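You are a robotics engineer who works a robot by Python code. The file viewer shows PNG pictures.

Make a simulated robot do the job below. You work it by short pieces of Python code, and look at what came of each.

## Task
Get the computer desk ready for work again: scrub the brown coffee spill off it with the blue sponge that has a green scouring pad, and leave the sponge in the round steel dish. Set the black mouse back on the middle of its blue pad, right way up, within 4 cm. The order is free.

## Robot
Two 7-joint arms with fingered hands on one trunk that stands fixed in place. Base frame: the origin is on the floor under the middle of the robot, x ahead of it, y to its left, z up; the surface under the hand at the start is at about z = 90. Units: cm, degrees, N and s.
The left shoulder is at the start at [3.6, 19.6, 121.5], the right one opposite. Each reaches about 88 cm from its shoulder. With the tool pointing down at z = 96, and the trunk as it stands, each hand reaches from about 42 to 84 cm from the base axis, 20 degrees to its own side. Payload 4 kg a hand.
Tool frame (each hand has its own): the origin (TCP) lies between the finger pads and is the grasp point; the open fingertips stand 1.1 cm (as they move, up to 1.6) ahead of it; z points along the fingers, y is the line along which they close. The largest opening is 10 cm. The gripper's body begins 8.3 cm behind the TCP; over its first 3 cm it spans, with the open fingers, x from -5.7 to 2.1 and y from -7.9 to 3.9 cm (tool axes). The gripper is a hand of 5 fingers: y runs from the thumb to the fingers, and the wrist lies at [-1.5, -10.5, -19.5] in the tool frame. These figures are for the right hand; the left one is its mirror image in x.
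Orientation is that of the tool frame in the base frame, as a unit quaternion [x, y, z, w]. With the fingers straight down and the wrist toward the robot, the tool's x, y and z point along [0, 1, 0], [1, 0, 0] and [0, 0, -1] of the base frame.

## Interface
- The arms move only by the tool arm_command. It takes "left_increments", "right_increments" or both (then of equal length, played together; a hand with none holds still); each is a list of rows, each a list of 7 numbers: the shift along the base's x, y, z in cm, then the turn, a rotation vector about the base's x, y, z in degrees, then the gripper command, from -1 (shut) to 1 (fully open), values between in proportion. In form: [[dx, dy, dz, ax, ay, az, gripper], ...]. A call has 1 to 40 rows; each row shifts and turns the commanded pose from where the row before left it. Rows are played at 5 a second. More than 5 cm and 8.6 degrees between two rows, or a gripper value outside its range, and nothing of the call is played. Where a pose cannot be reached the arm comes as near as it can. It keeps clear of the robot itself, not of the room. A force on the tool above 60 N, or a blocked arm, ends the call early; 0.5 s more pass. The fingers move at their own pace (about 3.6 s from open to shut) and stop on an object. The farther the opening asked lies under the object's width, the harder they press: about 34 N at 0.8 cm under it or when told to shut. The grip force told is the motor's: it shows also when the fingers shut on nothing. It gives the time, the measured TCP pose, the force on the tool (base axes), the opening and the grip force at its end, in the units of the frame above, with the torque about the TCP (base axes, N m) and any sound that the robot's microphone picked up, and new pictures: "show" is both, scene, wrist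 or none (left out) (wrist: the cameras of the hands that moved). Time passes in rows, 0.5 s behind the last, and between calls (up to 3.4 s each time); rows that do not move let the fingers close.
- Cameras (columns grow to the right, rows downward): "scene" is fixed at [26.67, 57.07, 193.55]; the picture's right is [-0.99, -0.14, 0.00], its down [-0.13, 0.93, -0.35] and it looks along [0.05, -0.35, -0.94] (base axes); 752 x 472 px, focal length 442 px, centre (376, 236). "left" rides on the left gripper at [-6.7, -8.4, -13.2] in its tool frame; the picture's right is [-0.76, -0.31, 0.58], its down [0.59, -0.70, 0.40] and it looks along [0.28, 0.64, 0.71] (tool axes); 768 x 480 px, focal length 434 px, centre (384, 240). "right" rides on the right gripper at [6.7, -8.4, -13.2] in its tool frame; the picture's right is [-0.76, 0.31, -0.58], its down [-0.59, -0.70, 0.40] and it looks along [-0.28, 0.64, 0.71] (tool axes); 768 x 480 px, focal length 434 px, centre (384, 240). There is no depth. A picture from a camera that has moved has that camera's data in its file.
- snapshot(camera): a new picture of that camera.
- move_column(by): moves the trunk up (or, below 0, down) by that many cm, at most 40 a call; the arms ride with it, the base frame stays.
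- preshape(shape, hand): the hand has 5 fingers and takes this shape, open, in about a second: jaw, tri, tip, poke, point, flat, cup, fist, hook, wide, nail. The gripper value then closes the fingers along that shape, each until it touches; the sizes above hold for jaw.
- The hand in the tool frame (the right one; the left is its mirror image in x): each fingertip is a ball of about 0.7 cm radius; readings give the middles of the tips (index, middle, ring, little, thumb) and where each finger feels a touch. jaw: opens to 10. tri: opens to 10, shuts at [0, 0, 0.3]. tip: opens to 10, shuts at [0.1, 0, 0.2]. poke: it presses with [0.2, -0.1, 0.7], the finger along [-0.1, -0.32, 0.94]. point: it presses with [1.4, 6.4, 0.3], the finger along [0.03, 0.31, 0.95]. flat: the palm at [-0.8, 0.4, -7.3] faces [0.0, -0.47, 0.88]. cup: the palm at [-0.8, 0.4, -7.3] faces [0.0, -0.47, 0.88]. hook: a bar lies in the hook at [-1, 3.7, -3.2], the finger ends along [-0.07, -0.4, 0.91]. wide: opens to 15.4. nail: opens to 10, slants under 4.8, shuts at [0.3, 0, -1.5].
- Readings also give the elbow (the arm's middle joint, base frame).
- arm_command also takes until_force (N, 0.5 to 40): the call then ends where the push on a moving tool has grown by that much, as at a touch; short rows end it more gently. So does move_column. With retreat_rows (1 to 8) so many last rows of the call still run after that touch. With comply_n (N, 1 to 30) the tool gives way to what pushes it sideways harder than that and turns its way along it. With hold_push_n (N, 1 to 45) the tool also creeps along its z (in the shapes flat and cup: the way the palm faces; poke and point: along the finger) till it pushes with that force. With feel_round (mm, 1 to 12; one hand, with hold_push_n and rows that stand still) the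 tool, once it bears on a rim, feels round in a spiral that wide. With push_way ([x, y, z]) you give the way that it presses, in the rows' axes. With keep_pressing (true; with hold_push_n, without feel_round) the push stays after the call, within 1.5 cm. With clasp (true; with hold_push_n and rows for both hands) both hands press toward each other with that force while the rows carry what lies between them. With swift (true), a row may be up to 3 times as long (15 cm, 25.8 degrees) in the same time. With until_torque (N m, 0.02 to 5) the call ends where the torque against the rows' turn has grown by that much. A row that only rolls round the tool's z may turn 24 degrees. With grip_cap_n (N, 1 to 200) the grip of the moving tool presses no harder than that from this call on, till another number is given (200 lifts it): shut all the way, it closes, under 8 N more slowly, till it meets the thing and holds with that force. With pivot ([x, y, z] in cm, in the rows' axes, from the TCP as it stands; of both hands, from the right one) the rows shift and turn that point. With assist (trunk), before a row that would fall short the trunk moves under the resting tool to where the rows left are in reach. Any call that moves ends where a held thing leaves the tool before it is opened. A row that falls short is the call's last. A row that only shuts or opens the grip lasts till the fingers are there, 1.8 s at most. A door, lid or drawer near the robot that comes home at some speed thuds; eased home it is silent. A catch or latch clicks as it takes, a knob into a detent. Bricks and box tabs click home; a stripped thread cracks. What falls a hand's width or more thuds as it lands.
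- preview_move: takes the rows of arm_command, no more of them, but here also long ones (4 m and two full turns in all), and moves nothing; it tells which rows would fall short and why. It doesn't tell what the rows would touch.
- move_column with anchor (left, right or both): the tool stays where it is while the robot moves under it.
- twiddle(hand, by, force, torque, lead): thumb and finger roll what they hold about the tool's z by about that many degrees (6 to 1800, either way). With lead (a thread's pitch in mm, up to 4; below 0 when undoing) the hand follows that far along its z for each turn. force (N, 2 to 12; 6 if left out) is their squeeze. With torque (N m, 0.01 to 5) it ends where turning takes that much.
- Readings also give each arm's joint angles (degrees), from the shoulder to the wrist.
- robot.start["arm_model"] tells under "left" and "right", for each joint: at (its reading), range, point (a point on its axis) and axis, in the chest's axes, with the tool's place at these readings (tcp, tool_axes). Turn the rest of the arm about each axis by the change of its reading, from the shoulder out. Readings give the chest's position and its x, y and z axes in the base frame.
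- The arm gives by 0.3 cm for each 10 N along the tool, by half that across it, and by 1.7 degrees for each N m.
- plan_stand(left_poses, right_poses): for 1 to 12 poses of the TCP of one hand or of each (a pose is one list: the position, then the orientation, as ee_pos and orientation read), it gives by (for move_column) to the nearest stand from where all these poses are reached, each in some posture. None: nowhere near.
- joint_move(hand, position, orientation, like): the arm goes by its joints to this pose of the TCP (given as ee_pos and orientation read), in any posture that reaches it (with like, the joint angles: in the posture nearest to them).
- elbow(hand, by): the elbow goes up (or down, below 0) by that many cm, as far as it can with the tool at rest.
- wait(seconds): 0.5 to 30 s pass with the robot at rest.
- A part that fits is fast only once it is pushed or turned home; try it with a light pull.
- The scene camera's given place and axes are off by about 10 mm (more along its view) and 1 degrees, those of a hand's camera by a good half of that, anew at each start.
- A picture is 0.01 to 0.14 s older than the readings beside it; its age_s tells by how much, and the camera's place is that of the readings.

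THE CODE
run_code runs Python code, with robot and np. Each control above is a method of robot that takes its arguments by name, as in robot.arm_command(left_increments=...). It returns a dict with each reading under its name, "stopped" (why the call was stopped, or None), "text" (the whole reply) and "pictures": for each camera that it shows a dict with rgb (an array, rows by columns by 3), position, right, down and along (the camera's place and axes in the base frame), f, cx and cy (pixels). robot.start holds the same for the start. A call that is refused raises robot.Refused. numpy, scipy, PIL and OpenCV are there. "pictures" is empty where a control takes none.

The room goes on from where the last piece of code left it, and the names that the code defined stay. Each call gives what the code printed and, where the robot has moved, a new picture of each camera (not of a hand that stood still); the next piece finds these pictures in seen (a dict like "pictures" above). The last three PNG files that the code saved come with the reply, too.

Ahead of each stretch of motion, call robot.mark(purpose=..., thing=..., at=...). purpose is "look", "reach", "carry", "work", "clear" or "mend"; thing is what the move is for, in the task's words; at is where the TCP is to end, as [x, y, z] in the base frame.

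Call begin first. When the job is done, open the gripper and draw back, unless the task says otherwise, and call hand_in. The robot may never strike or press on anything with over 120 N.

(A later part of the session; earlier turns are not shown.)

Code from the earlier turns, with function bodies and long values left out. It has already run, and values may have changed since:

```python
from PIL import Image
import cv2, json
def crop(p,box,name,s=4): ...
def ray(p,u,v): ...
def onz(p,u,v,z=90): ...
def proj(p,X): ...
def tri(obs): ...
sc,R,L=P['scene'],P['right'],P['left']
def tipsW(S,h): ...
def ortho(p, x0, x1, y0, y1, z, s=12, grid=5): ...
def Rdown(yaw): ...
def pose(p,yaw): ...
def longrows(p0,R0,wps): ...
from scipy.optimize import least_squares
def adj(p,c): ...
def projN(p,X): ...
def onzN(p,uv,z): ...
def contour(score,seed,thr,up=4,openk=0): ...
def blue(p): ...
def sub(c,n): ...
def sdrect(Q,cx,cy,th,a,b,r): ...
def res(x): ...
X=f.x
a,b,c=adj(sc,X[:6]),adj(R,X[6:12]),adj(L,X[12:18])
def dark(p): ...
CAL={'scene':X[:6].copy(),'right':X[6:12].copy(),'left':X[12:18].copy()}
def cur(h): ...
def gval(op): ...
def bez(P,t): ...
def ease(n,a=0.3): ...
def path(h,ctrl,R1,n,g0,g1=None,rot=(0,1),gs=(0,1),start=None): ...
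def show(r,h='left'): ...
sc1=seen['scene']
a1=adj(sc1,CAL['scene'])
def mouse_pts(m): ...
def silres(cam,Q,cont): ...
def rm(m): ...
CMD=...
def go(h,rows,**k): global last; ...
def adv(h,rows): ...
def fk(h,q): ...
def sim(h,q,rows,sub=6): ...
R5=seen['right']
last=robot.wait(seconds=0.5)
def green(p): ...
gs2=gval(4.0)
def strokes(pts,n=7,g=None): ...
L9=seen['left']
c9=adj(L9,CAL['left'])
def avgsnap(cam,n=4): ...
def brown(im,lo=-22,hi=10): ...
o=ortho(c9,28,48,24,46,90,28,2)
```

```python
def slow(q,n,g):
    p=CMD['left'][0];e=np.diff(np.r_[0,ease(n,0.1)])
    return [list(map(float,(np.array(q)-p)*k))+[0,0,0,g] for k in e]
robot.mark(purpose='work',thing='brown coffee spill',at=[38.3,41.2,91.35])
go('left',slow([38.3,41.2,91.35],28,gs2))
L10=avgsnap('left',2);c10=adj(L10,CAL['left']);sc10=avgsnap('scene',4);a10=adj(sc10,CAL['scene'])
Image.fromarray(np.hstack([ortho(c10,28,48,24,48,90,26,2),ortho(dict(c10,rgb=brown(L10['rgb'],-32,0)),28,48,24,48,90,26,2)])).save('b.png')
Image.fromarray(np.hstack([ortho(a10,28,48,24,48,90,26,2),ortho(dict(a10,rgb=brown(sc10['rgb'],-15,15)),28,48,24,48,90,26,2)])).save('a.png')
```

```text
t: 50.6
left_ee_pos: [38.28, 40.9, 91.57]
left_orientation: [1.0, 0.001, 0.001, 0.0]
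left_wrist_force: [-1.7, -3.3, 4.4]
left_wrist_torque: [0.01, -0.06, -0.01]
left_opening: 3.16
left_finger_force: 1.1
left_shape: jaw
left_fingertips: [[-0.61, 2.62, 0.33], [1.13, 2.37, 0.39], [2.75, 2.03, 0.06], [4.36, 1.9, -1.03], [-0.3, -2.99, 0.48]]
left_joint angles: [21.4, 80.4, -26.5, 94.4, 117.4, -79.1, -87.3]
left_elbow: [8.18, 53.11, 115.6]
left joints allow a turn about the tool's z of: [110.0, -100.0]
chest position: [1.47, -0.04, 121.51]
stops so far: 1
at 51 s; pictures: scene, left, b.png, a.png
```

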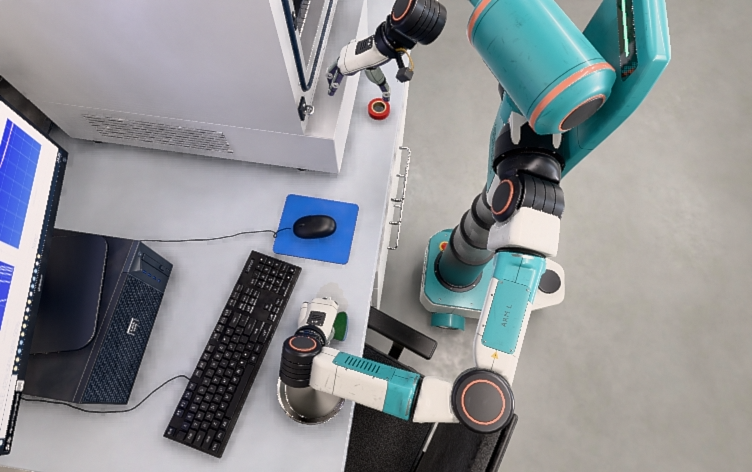

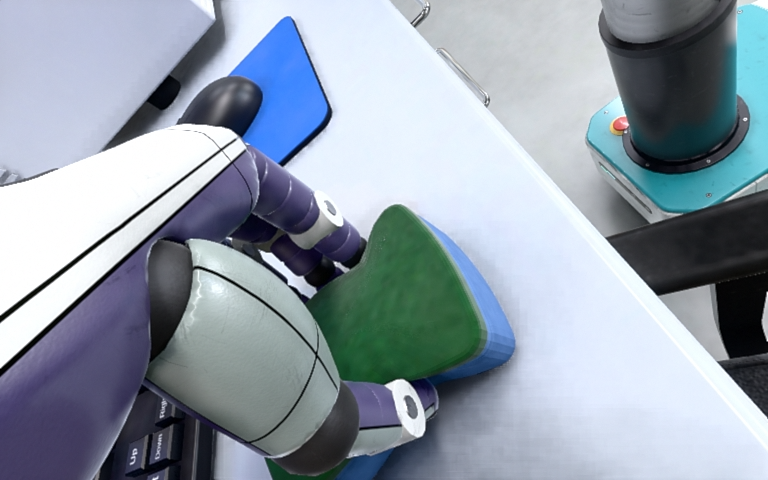

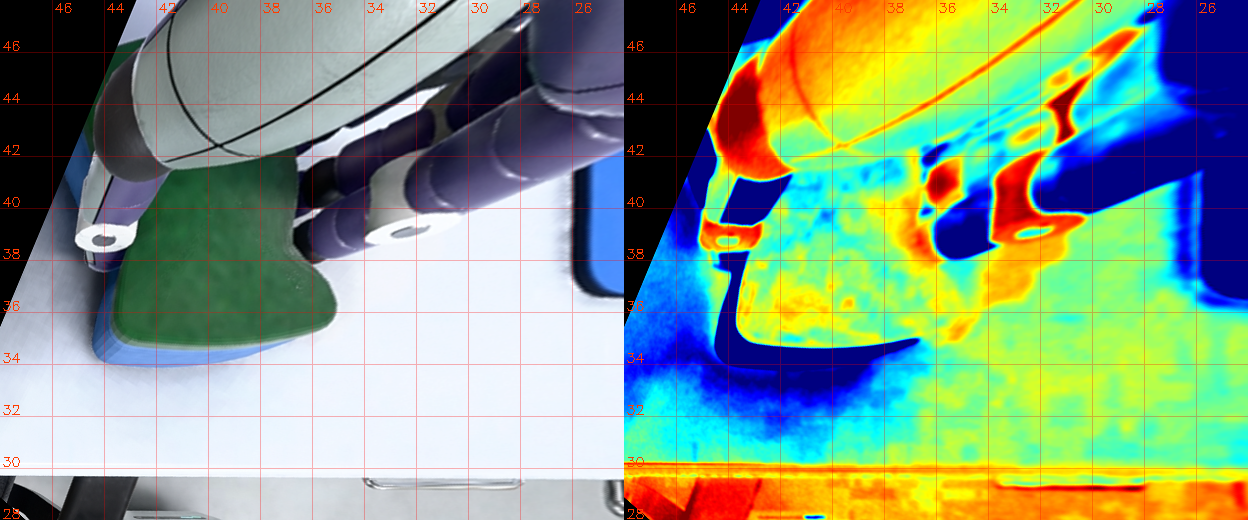

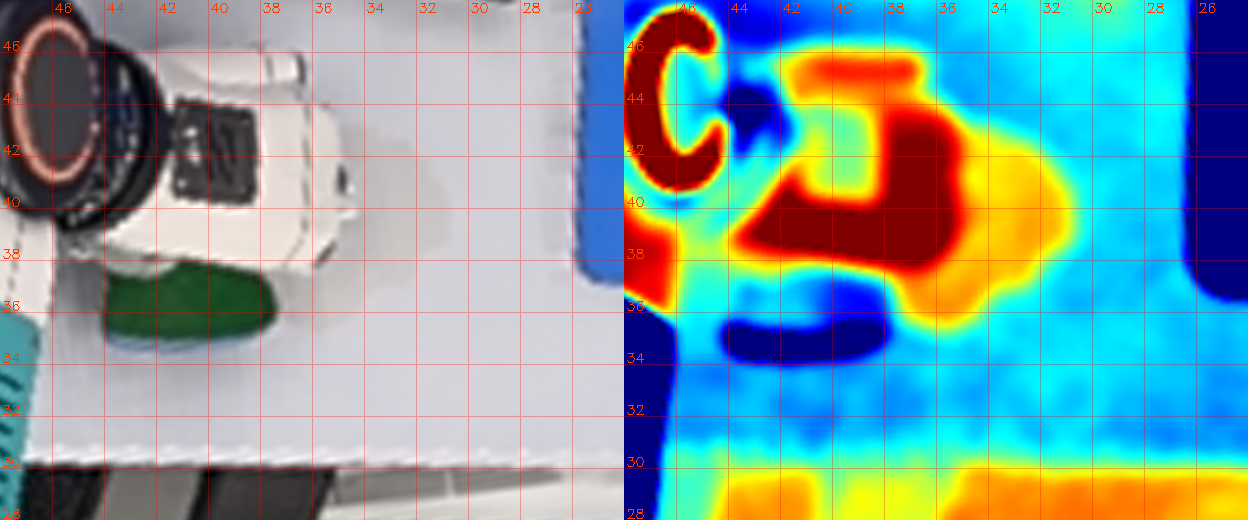

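```python
def sample(cam,x0,x1,y0,y1):
    G=np.array([[x,y,90] for x in np.linspace(x0,x1,12) for y in np.linspace(y0,y1,12)]);uv=projN(cam,G).astype(int)
    return cam['rgb'][uv[:,1],uv[:,0]].astype(float).mean(0)
def stain(cam): 
    ref=(sample(cam,38,42,27.5,29.5)+sample(cam,32,34.5,30,34)+sample(cam,44,46,30,33))/3
    return sample(cam,38.5,41.5,32,33.7)-ref,sample(cam,36,37,35,36.3)-ref
print('before',stain(a10))
robot.mark(purpose='work',thing='brown coffee spill',at=[38.3,41.2,91.05])
z=91.05
go('left',strokes([[38.3,31.8,z],[38.0,39.5,z],[37.6,31.8,z],[37.8,39.5,z],[38.6,31.8,z],[38.9,39.5,z],[38.6,31.8,z],[38.3,41.2,z]],5,gs2))
def look():
    global Lk,ck,sck,ak
    Lk=avgsnap('left',2);ck=adj(Lk,CAL['left']);sck=avgsnap('scene',4);ak=adj(sck,CAL['scene'])
    Image.fromarray(np.hstack([ortho(ak,28,48,24,48,90,26,2),ortho(dict(ak,rgb=brown(sck['rgb'],-15,15)),28,48,24,48,90,26,2)])).save('a.png')
    print('stain',stain(ak))
look()
```

```text
before (array([-10.83, -14.12, -21.09]), array([-14.04, -17.71, -25.52]))
t: 59.0
left_ee_pos: [38.35, 40.88, 91.42]
left_orientation: [1.0, -0.003, 0.0, 0.002]
left_wrist_force: [-1.2, -3.3, 6.7]
left_wrist_torque: [-0.02, -0.02, 0.0]
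left_opening: 3.15
left_finger_force: 0.8
left_shape: jaw
left_fingertips: [[-0.61, 2.62, 0.33], [1.13, 2.37, 0.39], [2.75, 2.03, 0.06], [4.36, 1.9, -1.03], [-0.14, -2.89, 0.35]]
left_joint angles: [19.6, 79.6, -24.3, 94.2, 117.0, -79.8, -87.5]
left_elbow: [8.45, 53.14, 114.82]
left joints allow a turn about the tool's z of: [110.0, -100.0]
chest position: [1.69, -0.09, 121.47]
stops so far: 1
stain (array([ -8.28,  -9.47, -12.04]), array([-13.76, -14.88, -18.5 ]))
at 59 s; pictures: scene, a.png
```

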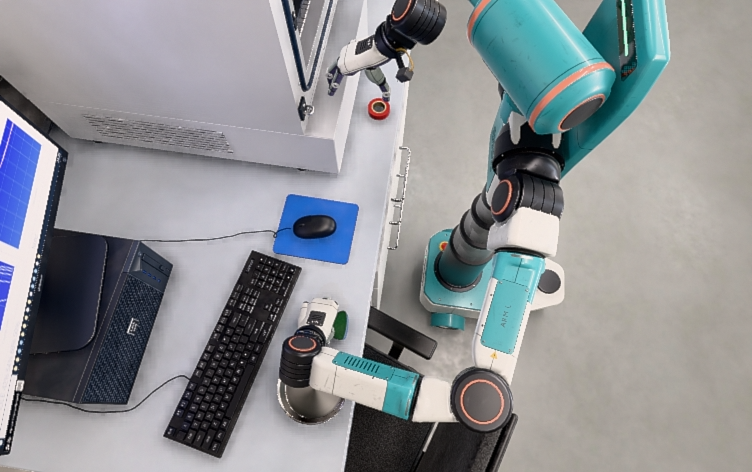

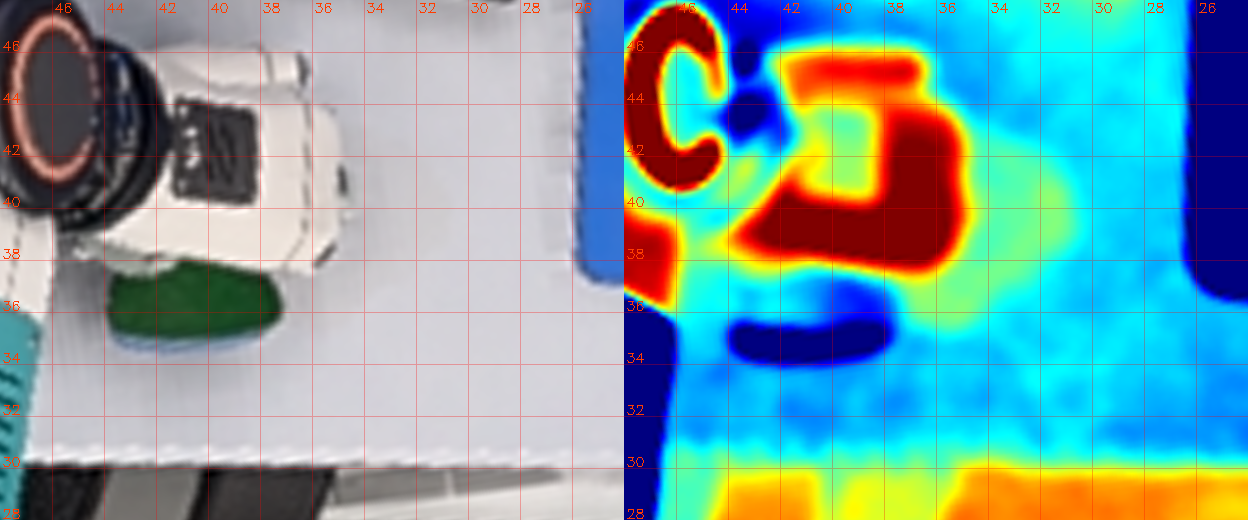

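```python
robot.mark(purpose='work',thing='brown coffee spill',at=[38.3,41.2,91.0])
z=91.0
go('left',strokes([[38.3,30.4,z],[37.8,41.0,z],[37.3,30.4,z],[37.4,41.0,z],[38.6,30.4,z],[39.0,41.0,z],[38.4,30.4,z],[38.3,41.2,z]],5,gs2))
look()
```

```text
t: 67.5
left_ee_pos: [38.32, 40.89, 91.5]
left_orientation: [1.0, -0.002, 0.002, 0.001]
left_wrist_force: [0.1, -2.4, 4.7]
left_wrist_torque: [0.02, 0.0, -0.02]
left_opening: 3.15
left_finger_force: 0.6
left_shape: jaw
left_fingertips: [[-0.61, 2.62, 0.33], [1.13, 2.37, 0.39], [2.75, 2.03, 0.06], [4.36, 1.9, -1.03], [-0.09, -2.99, 0.45]]
left_joint angles: [20.7, 80.1, -25.9, 94.1, 117.4, -79.2, -87.9]
left_elbow: [8.46, 52.97, 115.53]
left joints allow a turn about the tool's z of: [110.0, -100.0]
chest position: [1.68, -0.07, 121.52]
stops so far: 1
stain (array([-6.22, -5.93, -7.  ]), array([ -9.46,  -9.7 , -11.43]))
at 67 s; pictures: scene, a.png
```

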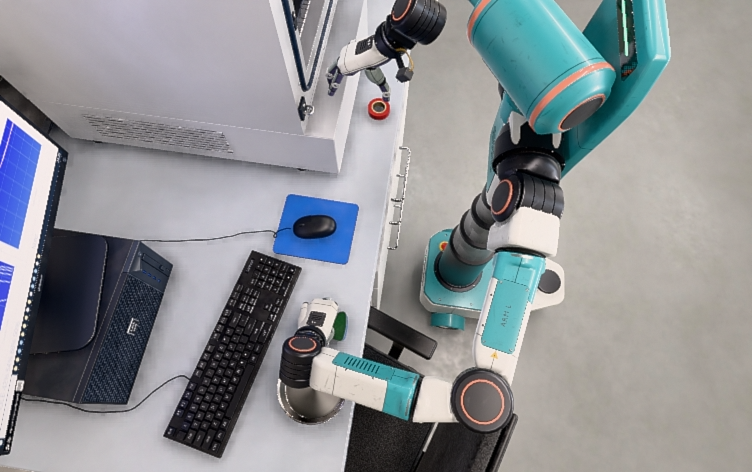

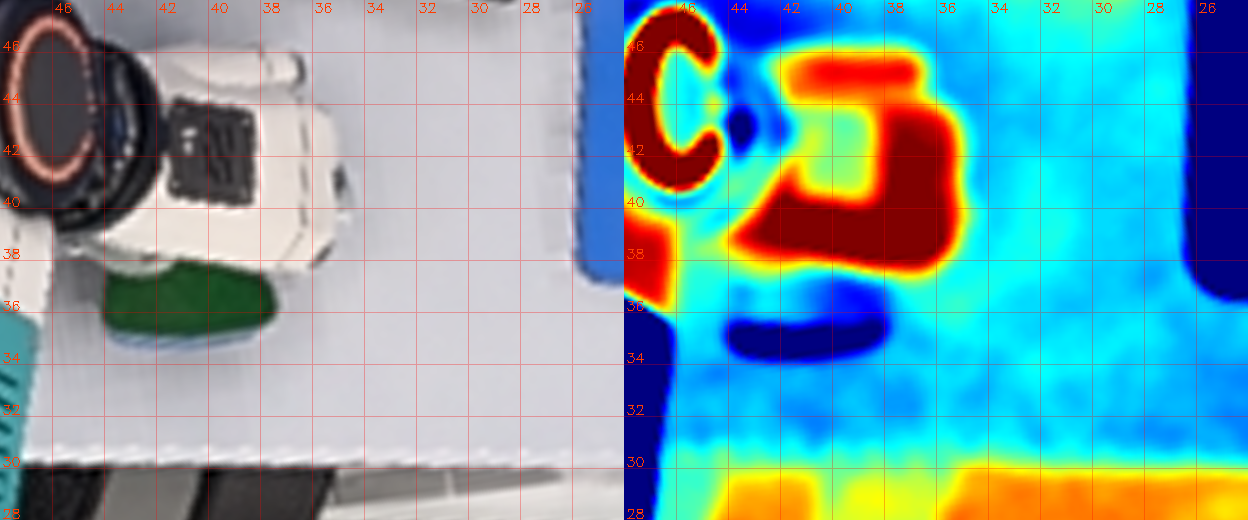

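```python
robot.mark(purpose='work',thing='brown coffee spill',at=[38.3,41.2,91.0])
z=90.95
go('left',strokes([[37.2,30.6,z],[36.6,41.0,z],[36.6,30.6,z],[37.3,41.0,z],[38.4,30.4,z],[39.2,41.0,z],[38.9,30.4,z],[38.3,41.2,z]],5,gs2))
look();Image.fromarray(Lk['rgb']).save('b.png')
```

```text
t: 75.9
left_ee_pos: [38.33, 40.86, 91.26]
left_orientation: [1.0, -0.002, 0.002, 0.001]
left_wrist_force: [0.0, -4.2, 6.6]
left_wrist_torque: [-0.02, -0.06, -0.07]
left_opening: 3.15
left_finger_force: 0.4
left_shape: jaw
left_fingertips: [[-0.61, 2.62, 0.33], [1.13, 2.37, 0.39], [2.75, 2.03, 0.06], [4.36, 1.9, -1.03], [-0.09, -2.99, 0.45]]
left_joint angles: [19.8, 80.0, -25.0, 94.3, 117.3, -79.2, -87.8]
left_elbow: [8.59, 53.38, 115.37]
left joints allow a turn about the tool's z of: [110.0, -100.0]
chest position: [1.67, -0.08, 121.48]
stops so far: 1
stain (array([-6.41, -6.05, -7.05]), array([-10.82, -10.64, -12.33]))
at 76 s; pictures: scene, a.png, b.png
```

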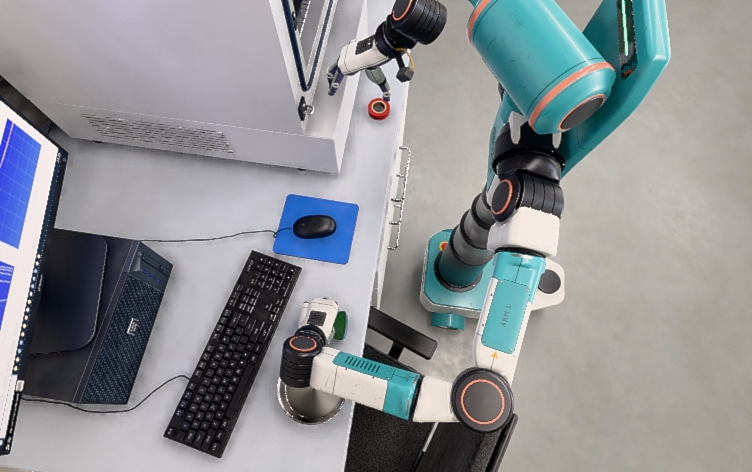

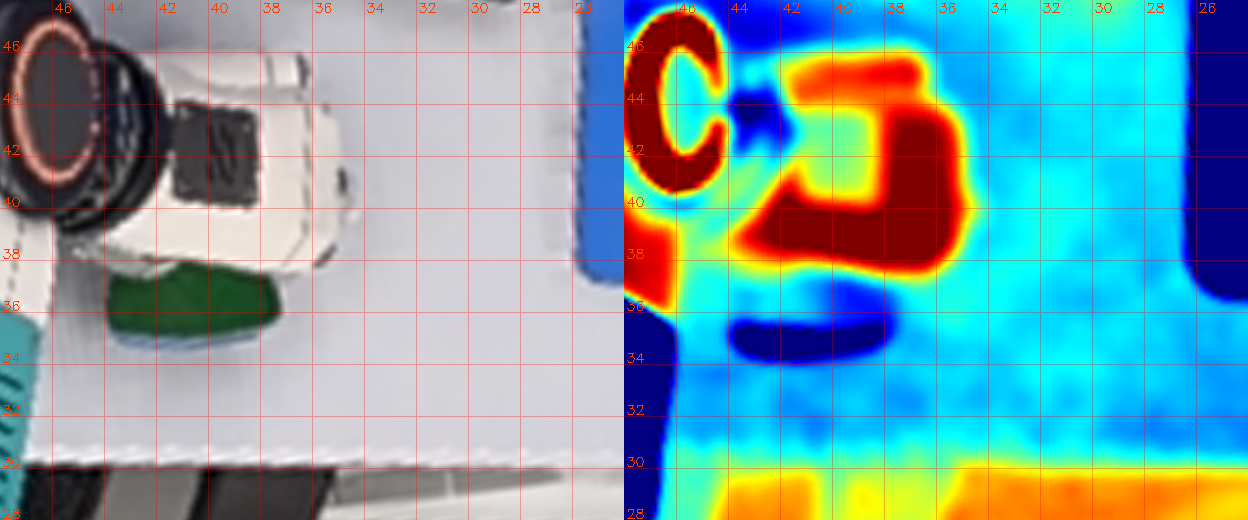

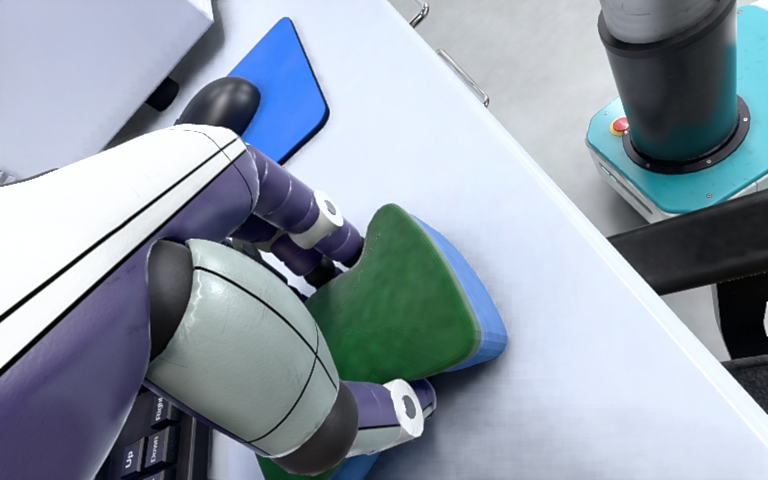

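```python
crop(L,(340,360,540,480),'a.png',6)
crop(sc1,(265,340,365,440),'b.png',10)
rimS=np.array([[230+x/5,240+y/5] for x,y in[(237,740),(592,742),(415,922),(289,868),(542,868),(290,612),(540,615)]])
rimL=np.array([[418,383],[380,391.5],[455,392],[487,421],[517,472]],float)
def rr(x): return np.r_[np.linalg.norm(onzN(a,rimS,x[3])[:,:2]-x[:2],axis=1)-x[2],np.linalg.norm(onzN(c,rimL,x[3])[:,:2]-x[:2],axis=1)-x[2]]
f=least_squares(rr,[39.7,55,7.5,93]);print(f.x,f.fun)
print('bottom centre',onz(a,314.5,387.5,90.3))
YD=-35
over=np.array([39.7,54.9,97.3])-Rdown(YD).apply([1.2,-0.6,0])
rows=path('left',[[38.3,41.0,98.5],[38.3,43,99.5],[over[0],50,99.5],over],Rdown(YD),14,gs2,rot=(0.15,1),start=CMD['left'])
print(over,np.cumsum(np.array(rows)[:,:3],0)+CMD['left'][0])
print(robot.preview_move(left_increments=rows+[[0,0,-5.5,0,0,0,gs2]])['text'])
for o in sim('left',last['left_joint angles'],rows+[[0,0,-5.5,0,0,0,gs2]])[::2]: print(o,fk('left',o)[2][[3,5]].ravel())
```

```text
[39.46 55.03  7.38 93.57] [ 0.3   0.1  -0.14 -0.13  0.16  0.41 -0.19 -0.21 -0.2  -0.07 -0.11  0.09]
bottom centre [39.67 54.9  90.3 ]
[39.5  53.57 97.3 ] [[38.3  41.19 91.3 ]
 [38.3  41.19 92.2 ]
 [38.3  41.26 93.54]
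 [38.32 41.51 95.12]
 [38.38 42.12 96.66]
 [38.49 43.23 97.86]
 [38.67 44.73 98.56]
 [38.86 46.35 98.84]
 [39.06 48.   98.84]
 [39.24 49.64 98.65]
 [39.38 51.2  98.3 ]
 [39.47 52.46 97.86]
 [39.5  53.27 97.47]
 [39.5  53.57 97.3 ]]
every row is in reach
left fingertips at the last pose, as now bent (base frame): [[41.3, 51.5, 91.5], [42.0, 53.0, 91.5], [42.8, 54.6, 91.8], [43.6, 55.9, 93.0], [37.0, 55.1, 91.5]]
[ 19.97  80.25 -24.85  94.5  117.51 -79.41 -87.55] [  8.37  53.26 115.43  39.87  51.52 111.18]
[ 21.19  81.72 -23.83  95.47 118.87 -81.   -86.07] [  8.23  53.43 116.41  39.87  51.58 113.42]
[ 17.73  91.   -23.67  98.53 126.72 -71.33 -80.32] [  6.52  53.98 121.5   37.93  52.51 116.55]
[ 17.98  99.42 -28.85  98.13 134.95 -62.5  -78.  ] [  5.16  53.75 126.11  36.04  54.8  118.47]
[ 19.31 103.72 -34.56  96.12 139.87 -55.62 -75.3 ] [  4.25  53.4  128.3   34.36  57.33 118.77]
[ 19.81 106.05 -39.17  94.21 142.92 -48.95 -71.48] [  3.71  53.16 129.39  32.86  59.39 118.23]
[ 19.58 107.02 -42.    93.22 144.43 -43.9  -68.31] [  3.52  53.06 129.8   31.88  60.49 117.41]
[ 17.94 101.82 -45.03  91.25 143.15 -39.04 -70.78] [  4.47  53.68 126.71  31.7   60.58 111.73]
at 76 s; pictures: scene, a.png, b.png
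```

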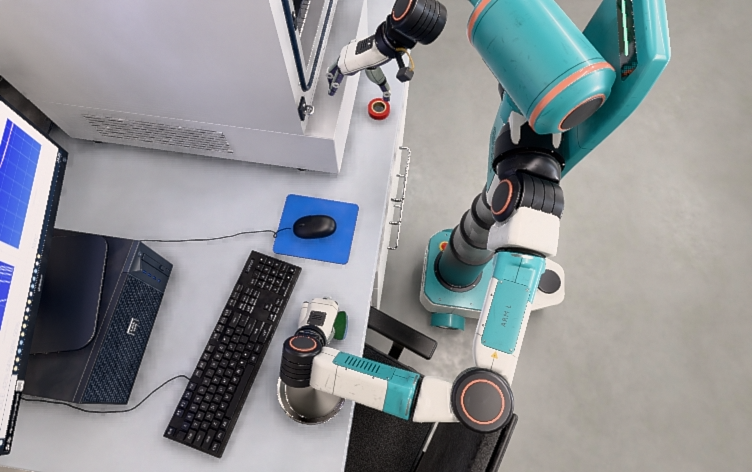

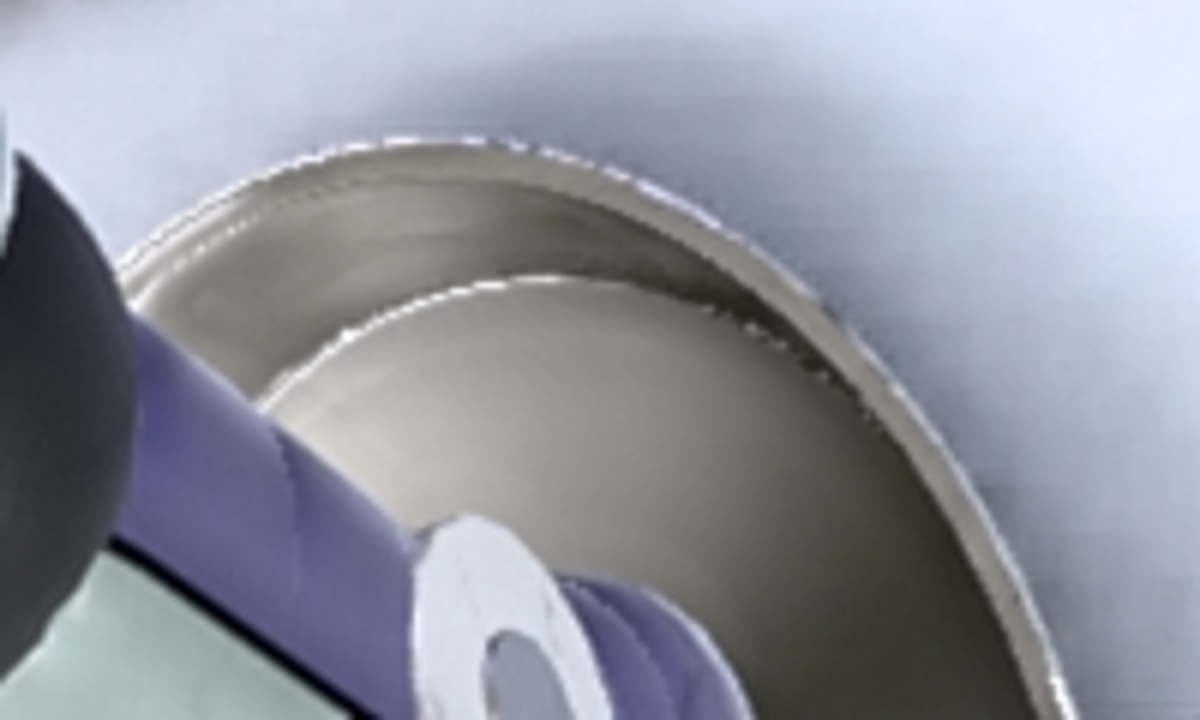

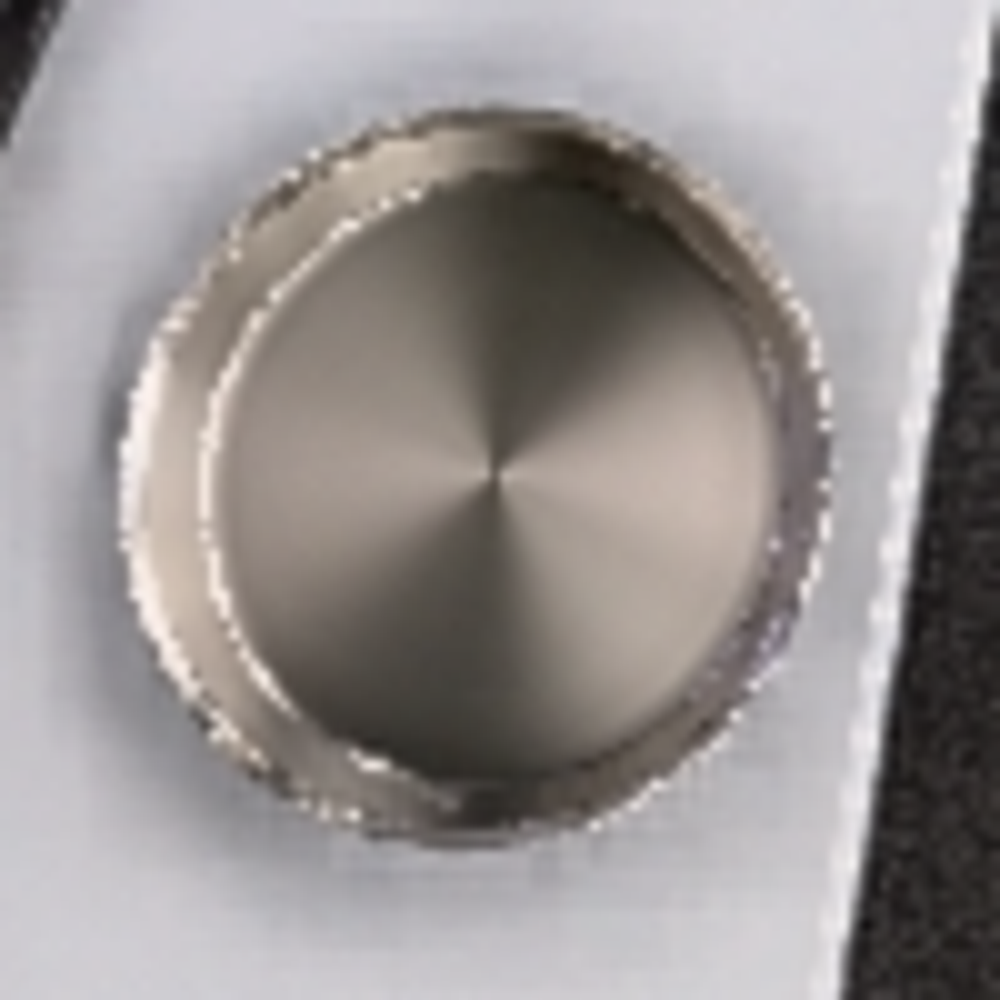

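```python
robot.mark(purpose='carry',thing='blue sponge',at=[39.5,53.6,92.0])
go('left',rows)
look()
Image.fromarray(np.hstack([ortho(ck,28,52,28,66,90.3,16,2),ortho(ck,28,52,28,66,95.5,16,2)])).save('b.png')
Image.fromarray(Lk['rgb']).save('c.png')
```

```text
t: 79.6
left_ee_pos: [39.67, 53.46, 97.36]
left_orientation: [0.888, 0.46, -0.003, -0.003]
left_wrist_force: [0.3, -0.9, -0.9]
left_wrist_torque: [0.0, 0.0, 0.01]
left_opening: 3.09
left_finger_force: 0.9
left_shape: jaw
left_fingertips: [[-0.61, 2.62, 0.33], [1.07, 2.4, 0.42], [2.75, 2.03, 0.06], [4.36, 1.9, -1.03], [-0.07, -3.03, 0.41]]
left_joint angles: [19.5, 106.1, -41.7, 92.4, 142.9, -44.0, -66.5]
left_elbow: [3.9, 53.17, 128.88]
left joints allow a turn about the tool's z of: [130.0, -60.0]
chest position: [1.59, -0.09, 121.47]
stops so far: 1
stain (array([-0.37, -0.46, -0.26]), array([0.92, 1.71, 1.37]))
at 80 s; pictures: scene, left, a.png, b.png, c.png
```

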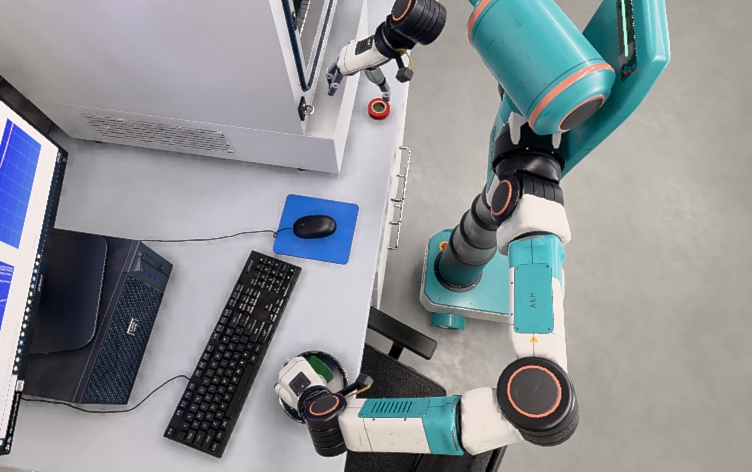

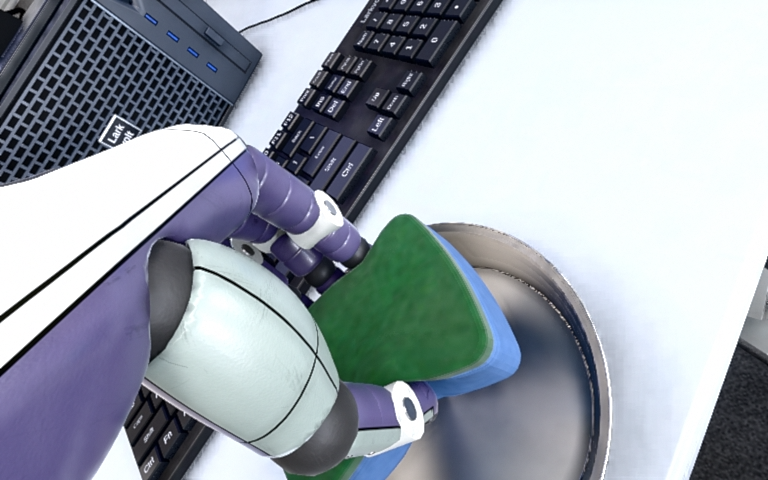

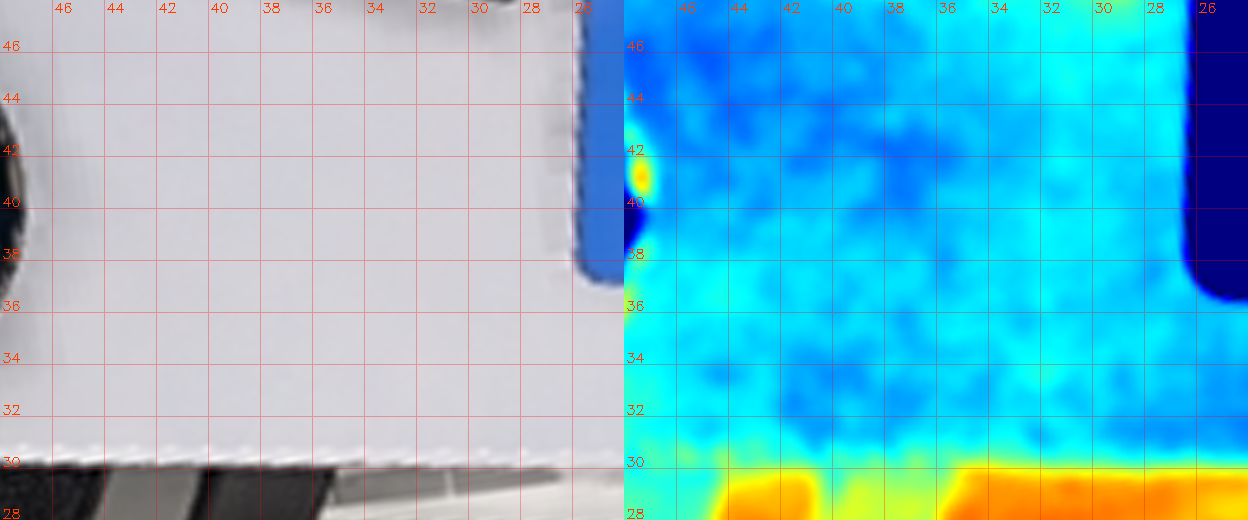

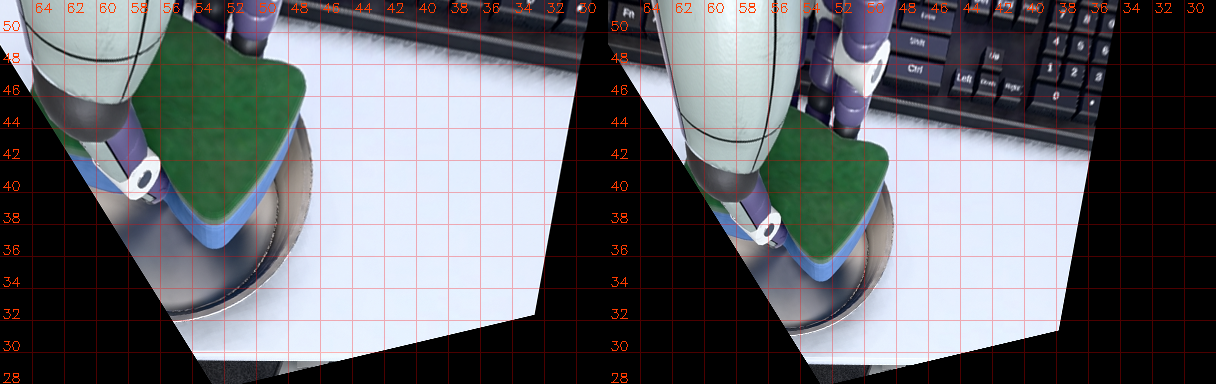

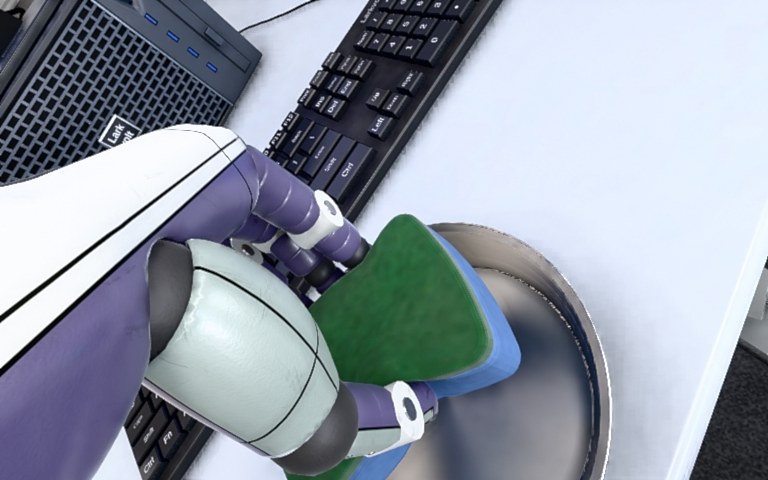

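```python
T=np.array([39.6,54.95,92.1])-Rdown(YD).apply([1.1,-0.4,0]);print(T)
robot.mark(purpose='carry',thing='blue sponge',at=T.tolist())
go('left',path('left',[T+[0,0,3.5],T],Rdown(YD),8,gs2,start=CMD['left']),until_force=3)
```

```text
[39.3  53.82 92.1 ]
t: 82.2
left_ee_pos: [39.32, 53.61, 93.35]
left_orientation: [0.888, 0.459, -0.002, -0.003]
left_wrist_force: [0.1, -0.1, 0.6]
left_wrist_torque: [0.02, 0.02, 0.02]
left_opening: 3.13
left_finger_force: 0.4
left_shape: jaw
left_fingertips: [[-0.61, 2.62, 0.33], [1.07, 2.4, 0.42], [2.75, 2.03, 0.06], [4.36, 1.9, -1.03], [-0.07, -3.03, 0.41]]
left_joint angles: [20.0, 102.6, -45.5, 91.2, 142.2, -41.1, -69.3]
left_elbow: [4.11, 53.6, 126.99]
left joints allow a turn about the tool's z of: [130.0, -70.0]
chest position: [1.58, -0.11, 121.47]
stops so far: 1
stopped in row 7 (left hand): the force on the tool changed by as much as was asked; the commanded pose now lies on the row's line, as far along as the tool got
at 82 s; pictures: scene, left
```

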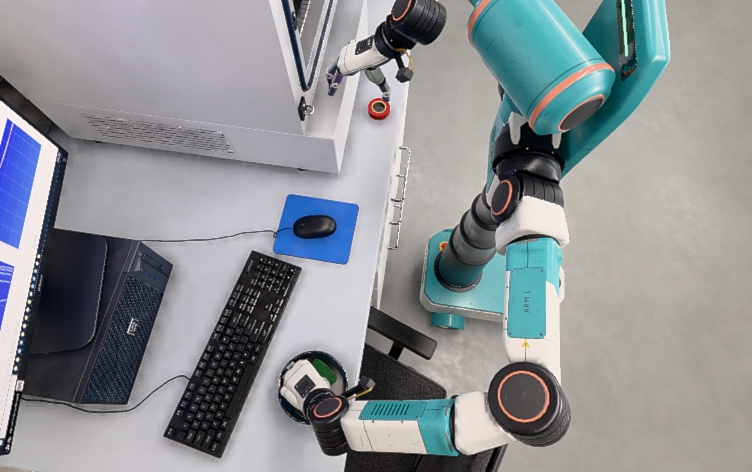

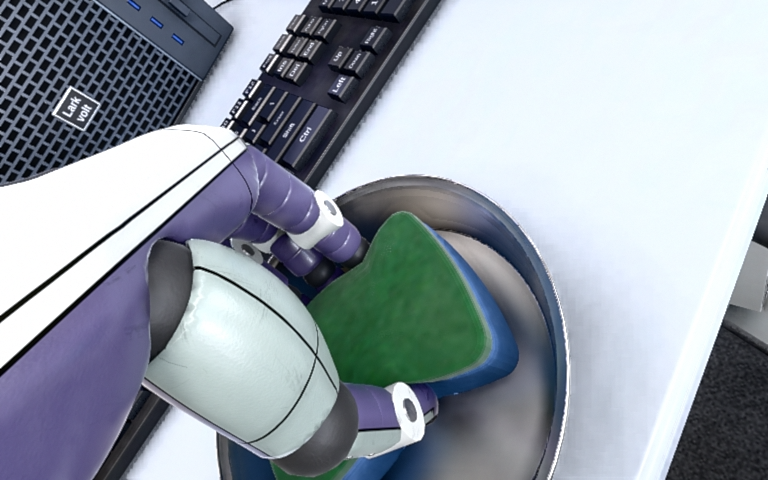

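```python
L11=seen['left']
CMD['left']=(cur('left')[0],Rdown(YD))
p=CMD['left'][0]
up=np.array([40.5,48.5,106.0])
rows=[[0,0,-0.1,0,0,0,gval(5.0)],[0,0,0,0,0,0,gval(7.8)],[0,0,0,0,0,0,gval(7.8)]]
rows+=path('left',[p+[0,0,7],p+[0,-1,10],up],Rdown(-20),9,gval(7.8),1,rot=(0.4,1),gs=(0.25,0.9),start=(p+[0,0,-0.1],Rdown(YD)))
pv=robot.preview_move(left_increments=rows)['text'];print(pv)
o=sim('left',last['left_joint angles'],rows)[-1];print(o,fk('left',o)[2][3])
if pv.startswith('every row'):
    robot.mark(purpose='clear',thing='blue sponge',at=up.tolist())
    go('left',rows)
```

```text
every row is in reach
left fingertips at the last pose, as now bent (base frame): [[42.7, 47.1, 105.7], [43.1, 48.8, 105.7], [43.3, 50.5, 106.0], [43.8, 51.9, 107.2], [37.6, 49.5, 105.7]]
[ 15.06 122.8  -35.23 107.77 144.06 -31.46 -41.8 ] [  2.51  49.45 138.65]
t: 86.0
left_ee_pos: [40.26, 48.36, 106.07]
left_orientation: [0.82, 0.573, -0.002, -0.002]
left_wrist_force: [-0.3, 0.1, -0.7]
left_wrist_torque: [0.01, 0.01, 0.0]
left_opening: 9.95
left_finger_force: 0.1
left_shape: jaw
left_fingertips: [[-0.55, 5.62, -0.09], [1.08, 5.74, 0.35], [2.79, 5.72, 0.05], [4.29, 5.37, -2.1], [0.11, -5.77, 0.32]]
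left_joint angles: [18.1, 121.1, -35.8, 107.9, 139.0, -33.2, -37.7]
left_elbow: [1.76, 49.83, 137.88]
left joints allow a turn about the tool's z of: [160.0, -30.0]
chest position: [1.59, -0.11, 121.46]
stops so far: 1
at 86 s; pictures: scene, left
```

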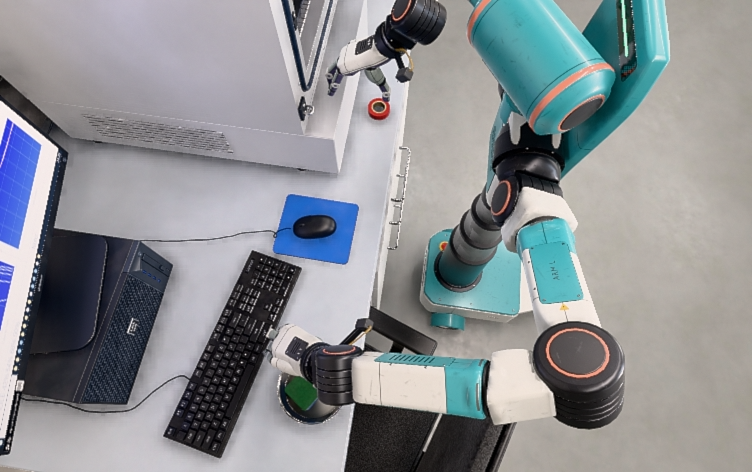

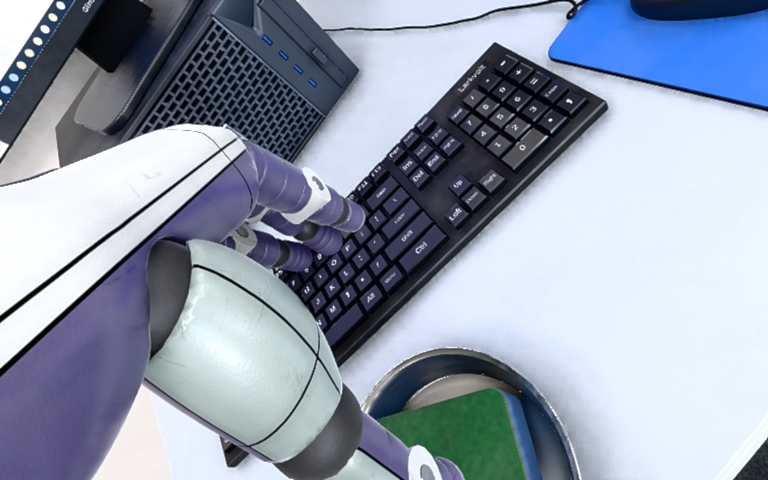

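```python
Lk=avgsnap('left',4);ck=adj(Lk,CAL['left']);sck=avgsnap('scene',4);ak=adj(sck,CAL['scene']);Rk=avgsnap('right',1)
mc=contour(-sck['rgb'][...,2].astype(float),(314,226),-130,openk=5)
print('mouse',cv2.minAreaRect(onzN(ak,mc,91.7)[:,:2].astype(np.float32)))
pc=sub(contour(blue(sck),(330,250),85),80)
print('pad',least_squares(lambda x:sdrect(onzN(ak,pc,90.3),*x),X[18:24],loss='soft_l1',f_scale=.1).x,'was',X[18:24])
Image.fromarray(np.hstack([ortho(ck,28,50,24,50,90,24,2),ortho(dict(ck,rgb=brown(Lk['rgb'],-36,-6)),28,50,24,50,90,24,2)])).save('a.png')
Image.fromarray(np.hstack([ortho(ak,29,51,44,66,93.5,22,2),ortho(a1,29,51,44,66,93.5,22,2),ortho(ck,29,51,44,66,93.5,22,2)])).save('b.png')
Image.fromarray(np.vstack([np.hstack([sc['rgb'],sck['rgb']]),np.hstack([R5['rgb'][:,:752],Rk['rgb'][:,:752]])])).save('c.png')
```

```text
mouse ((46.614200592041016, 17.740787506103516), (10.811440467834473, 6.487756729125977), 10.366910934448242)
pad [46.35 17.45 -1.61  9.37  8.13  1.24] was [46.37 17.45 -1.48  9.38  8.14  1.23]
at 86 s; pictures: a.png, b.png, c.png
```

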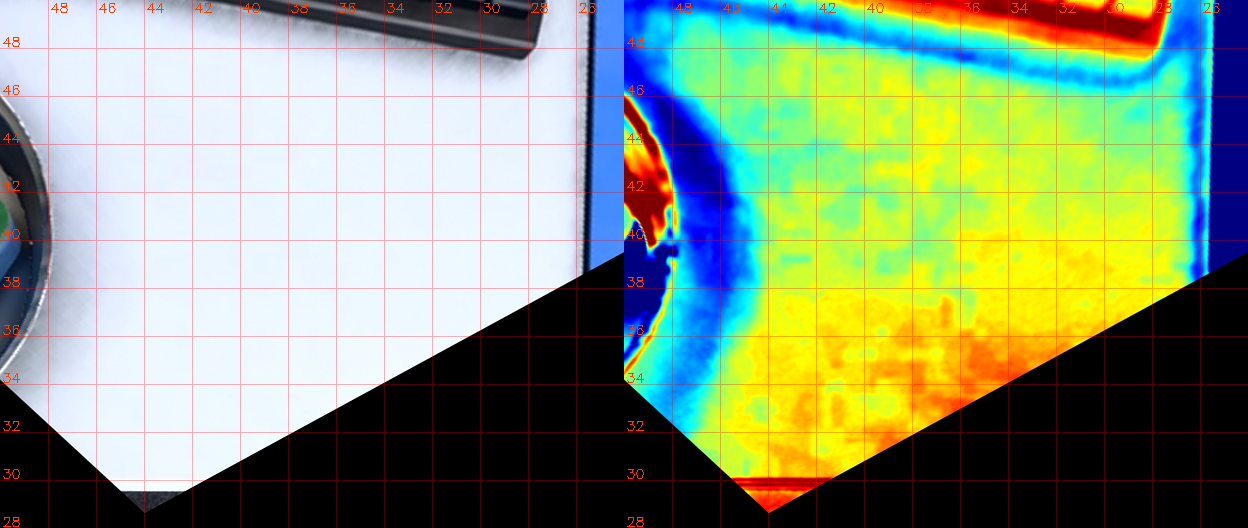

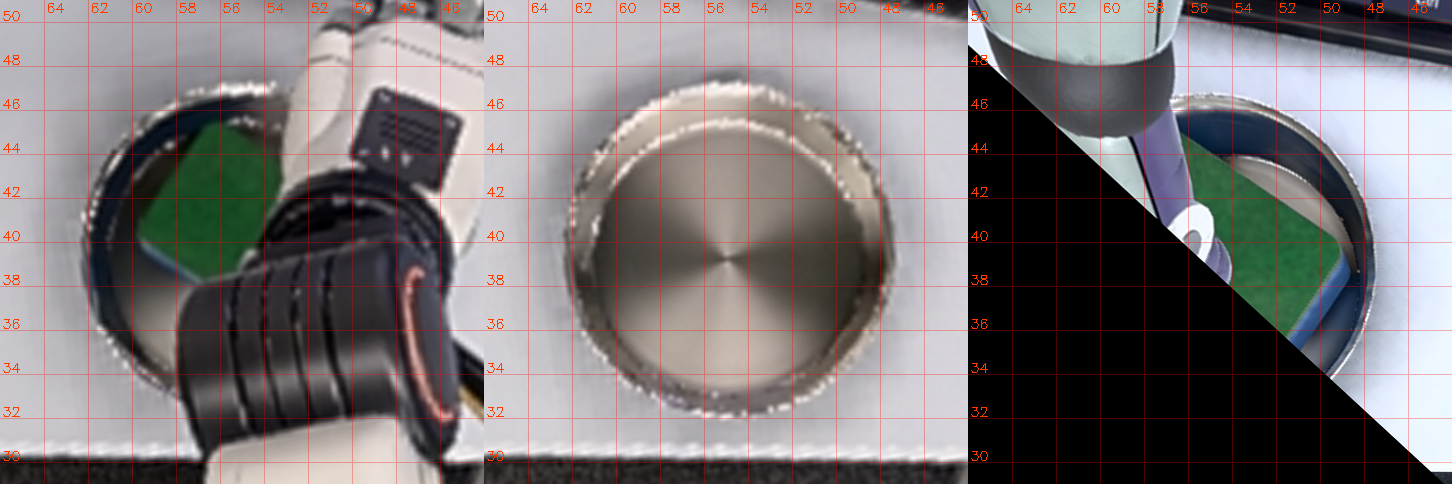

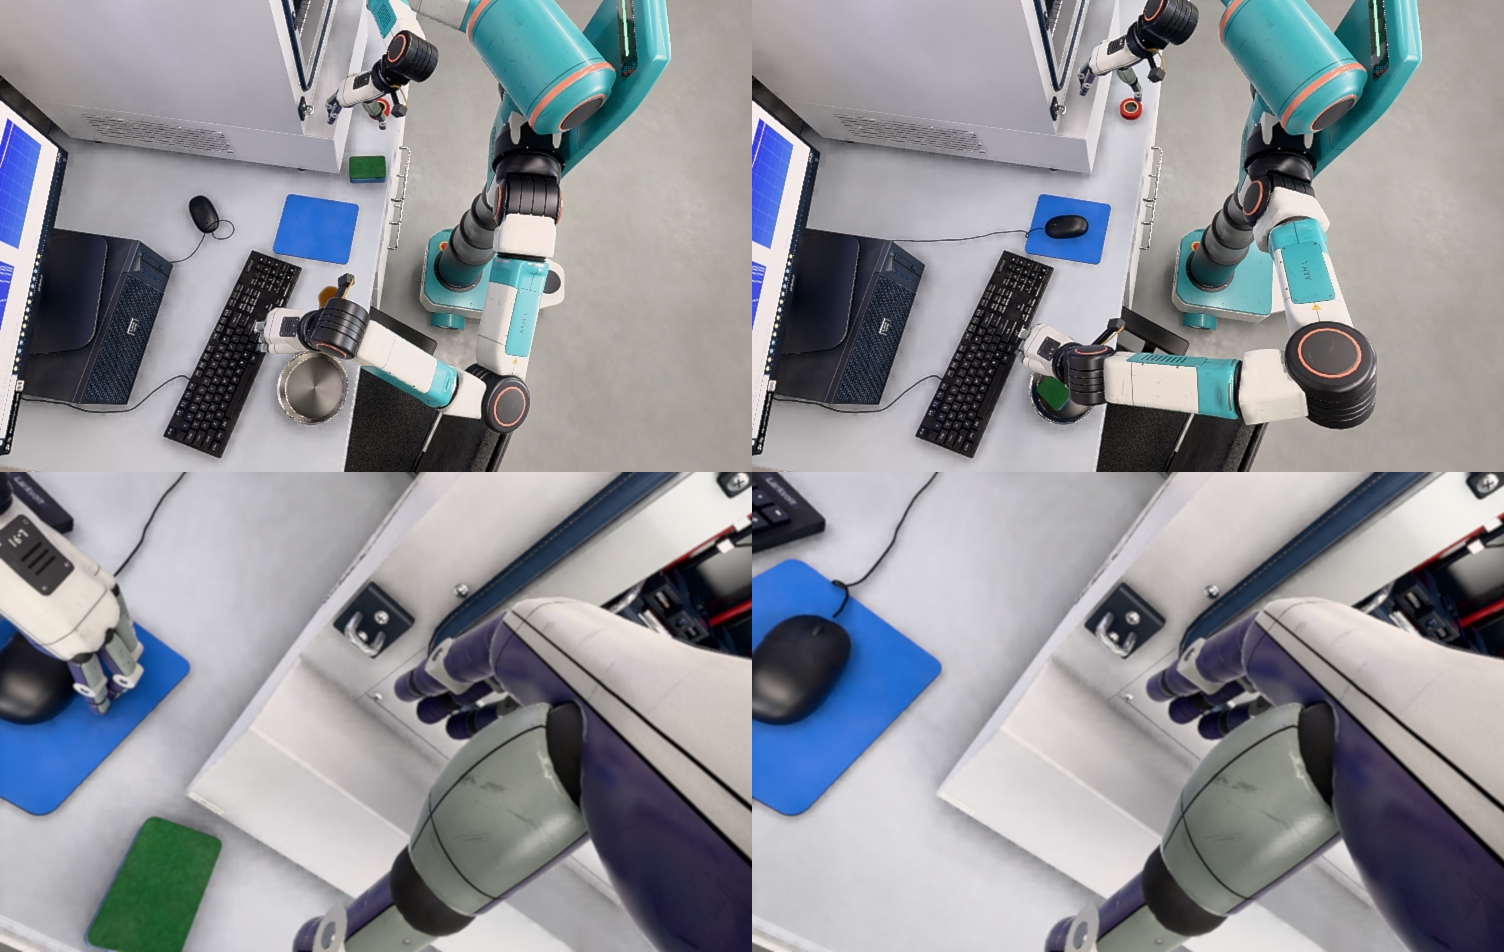

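Request:
hand_in()

```text
Handed in.
```

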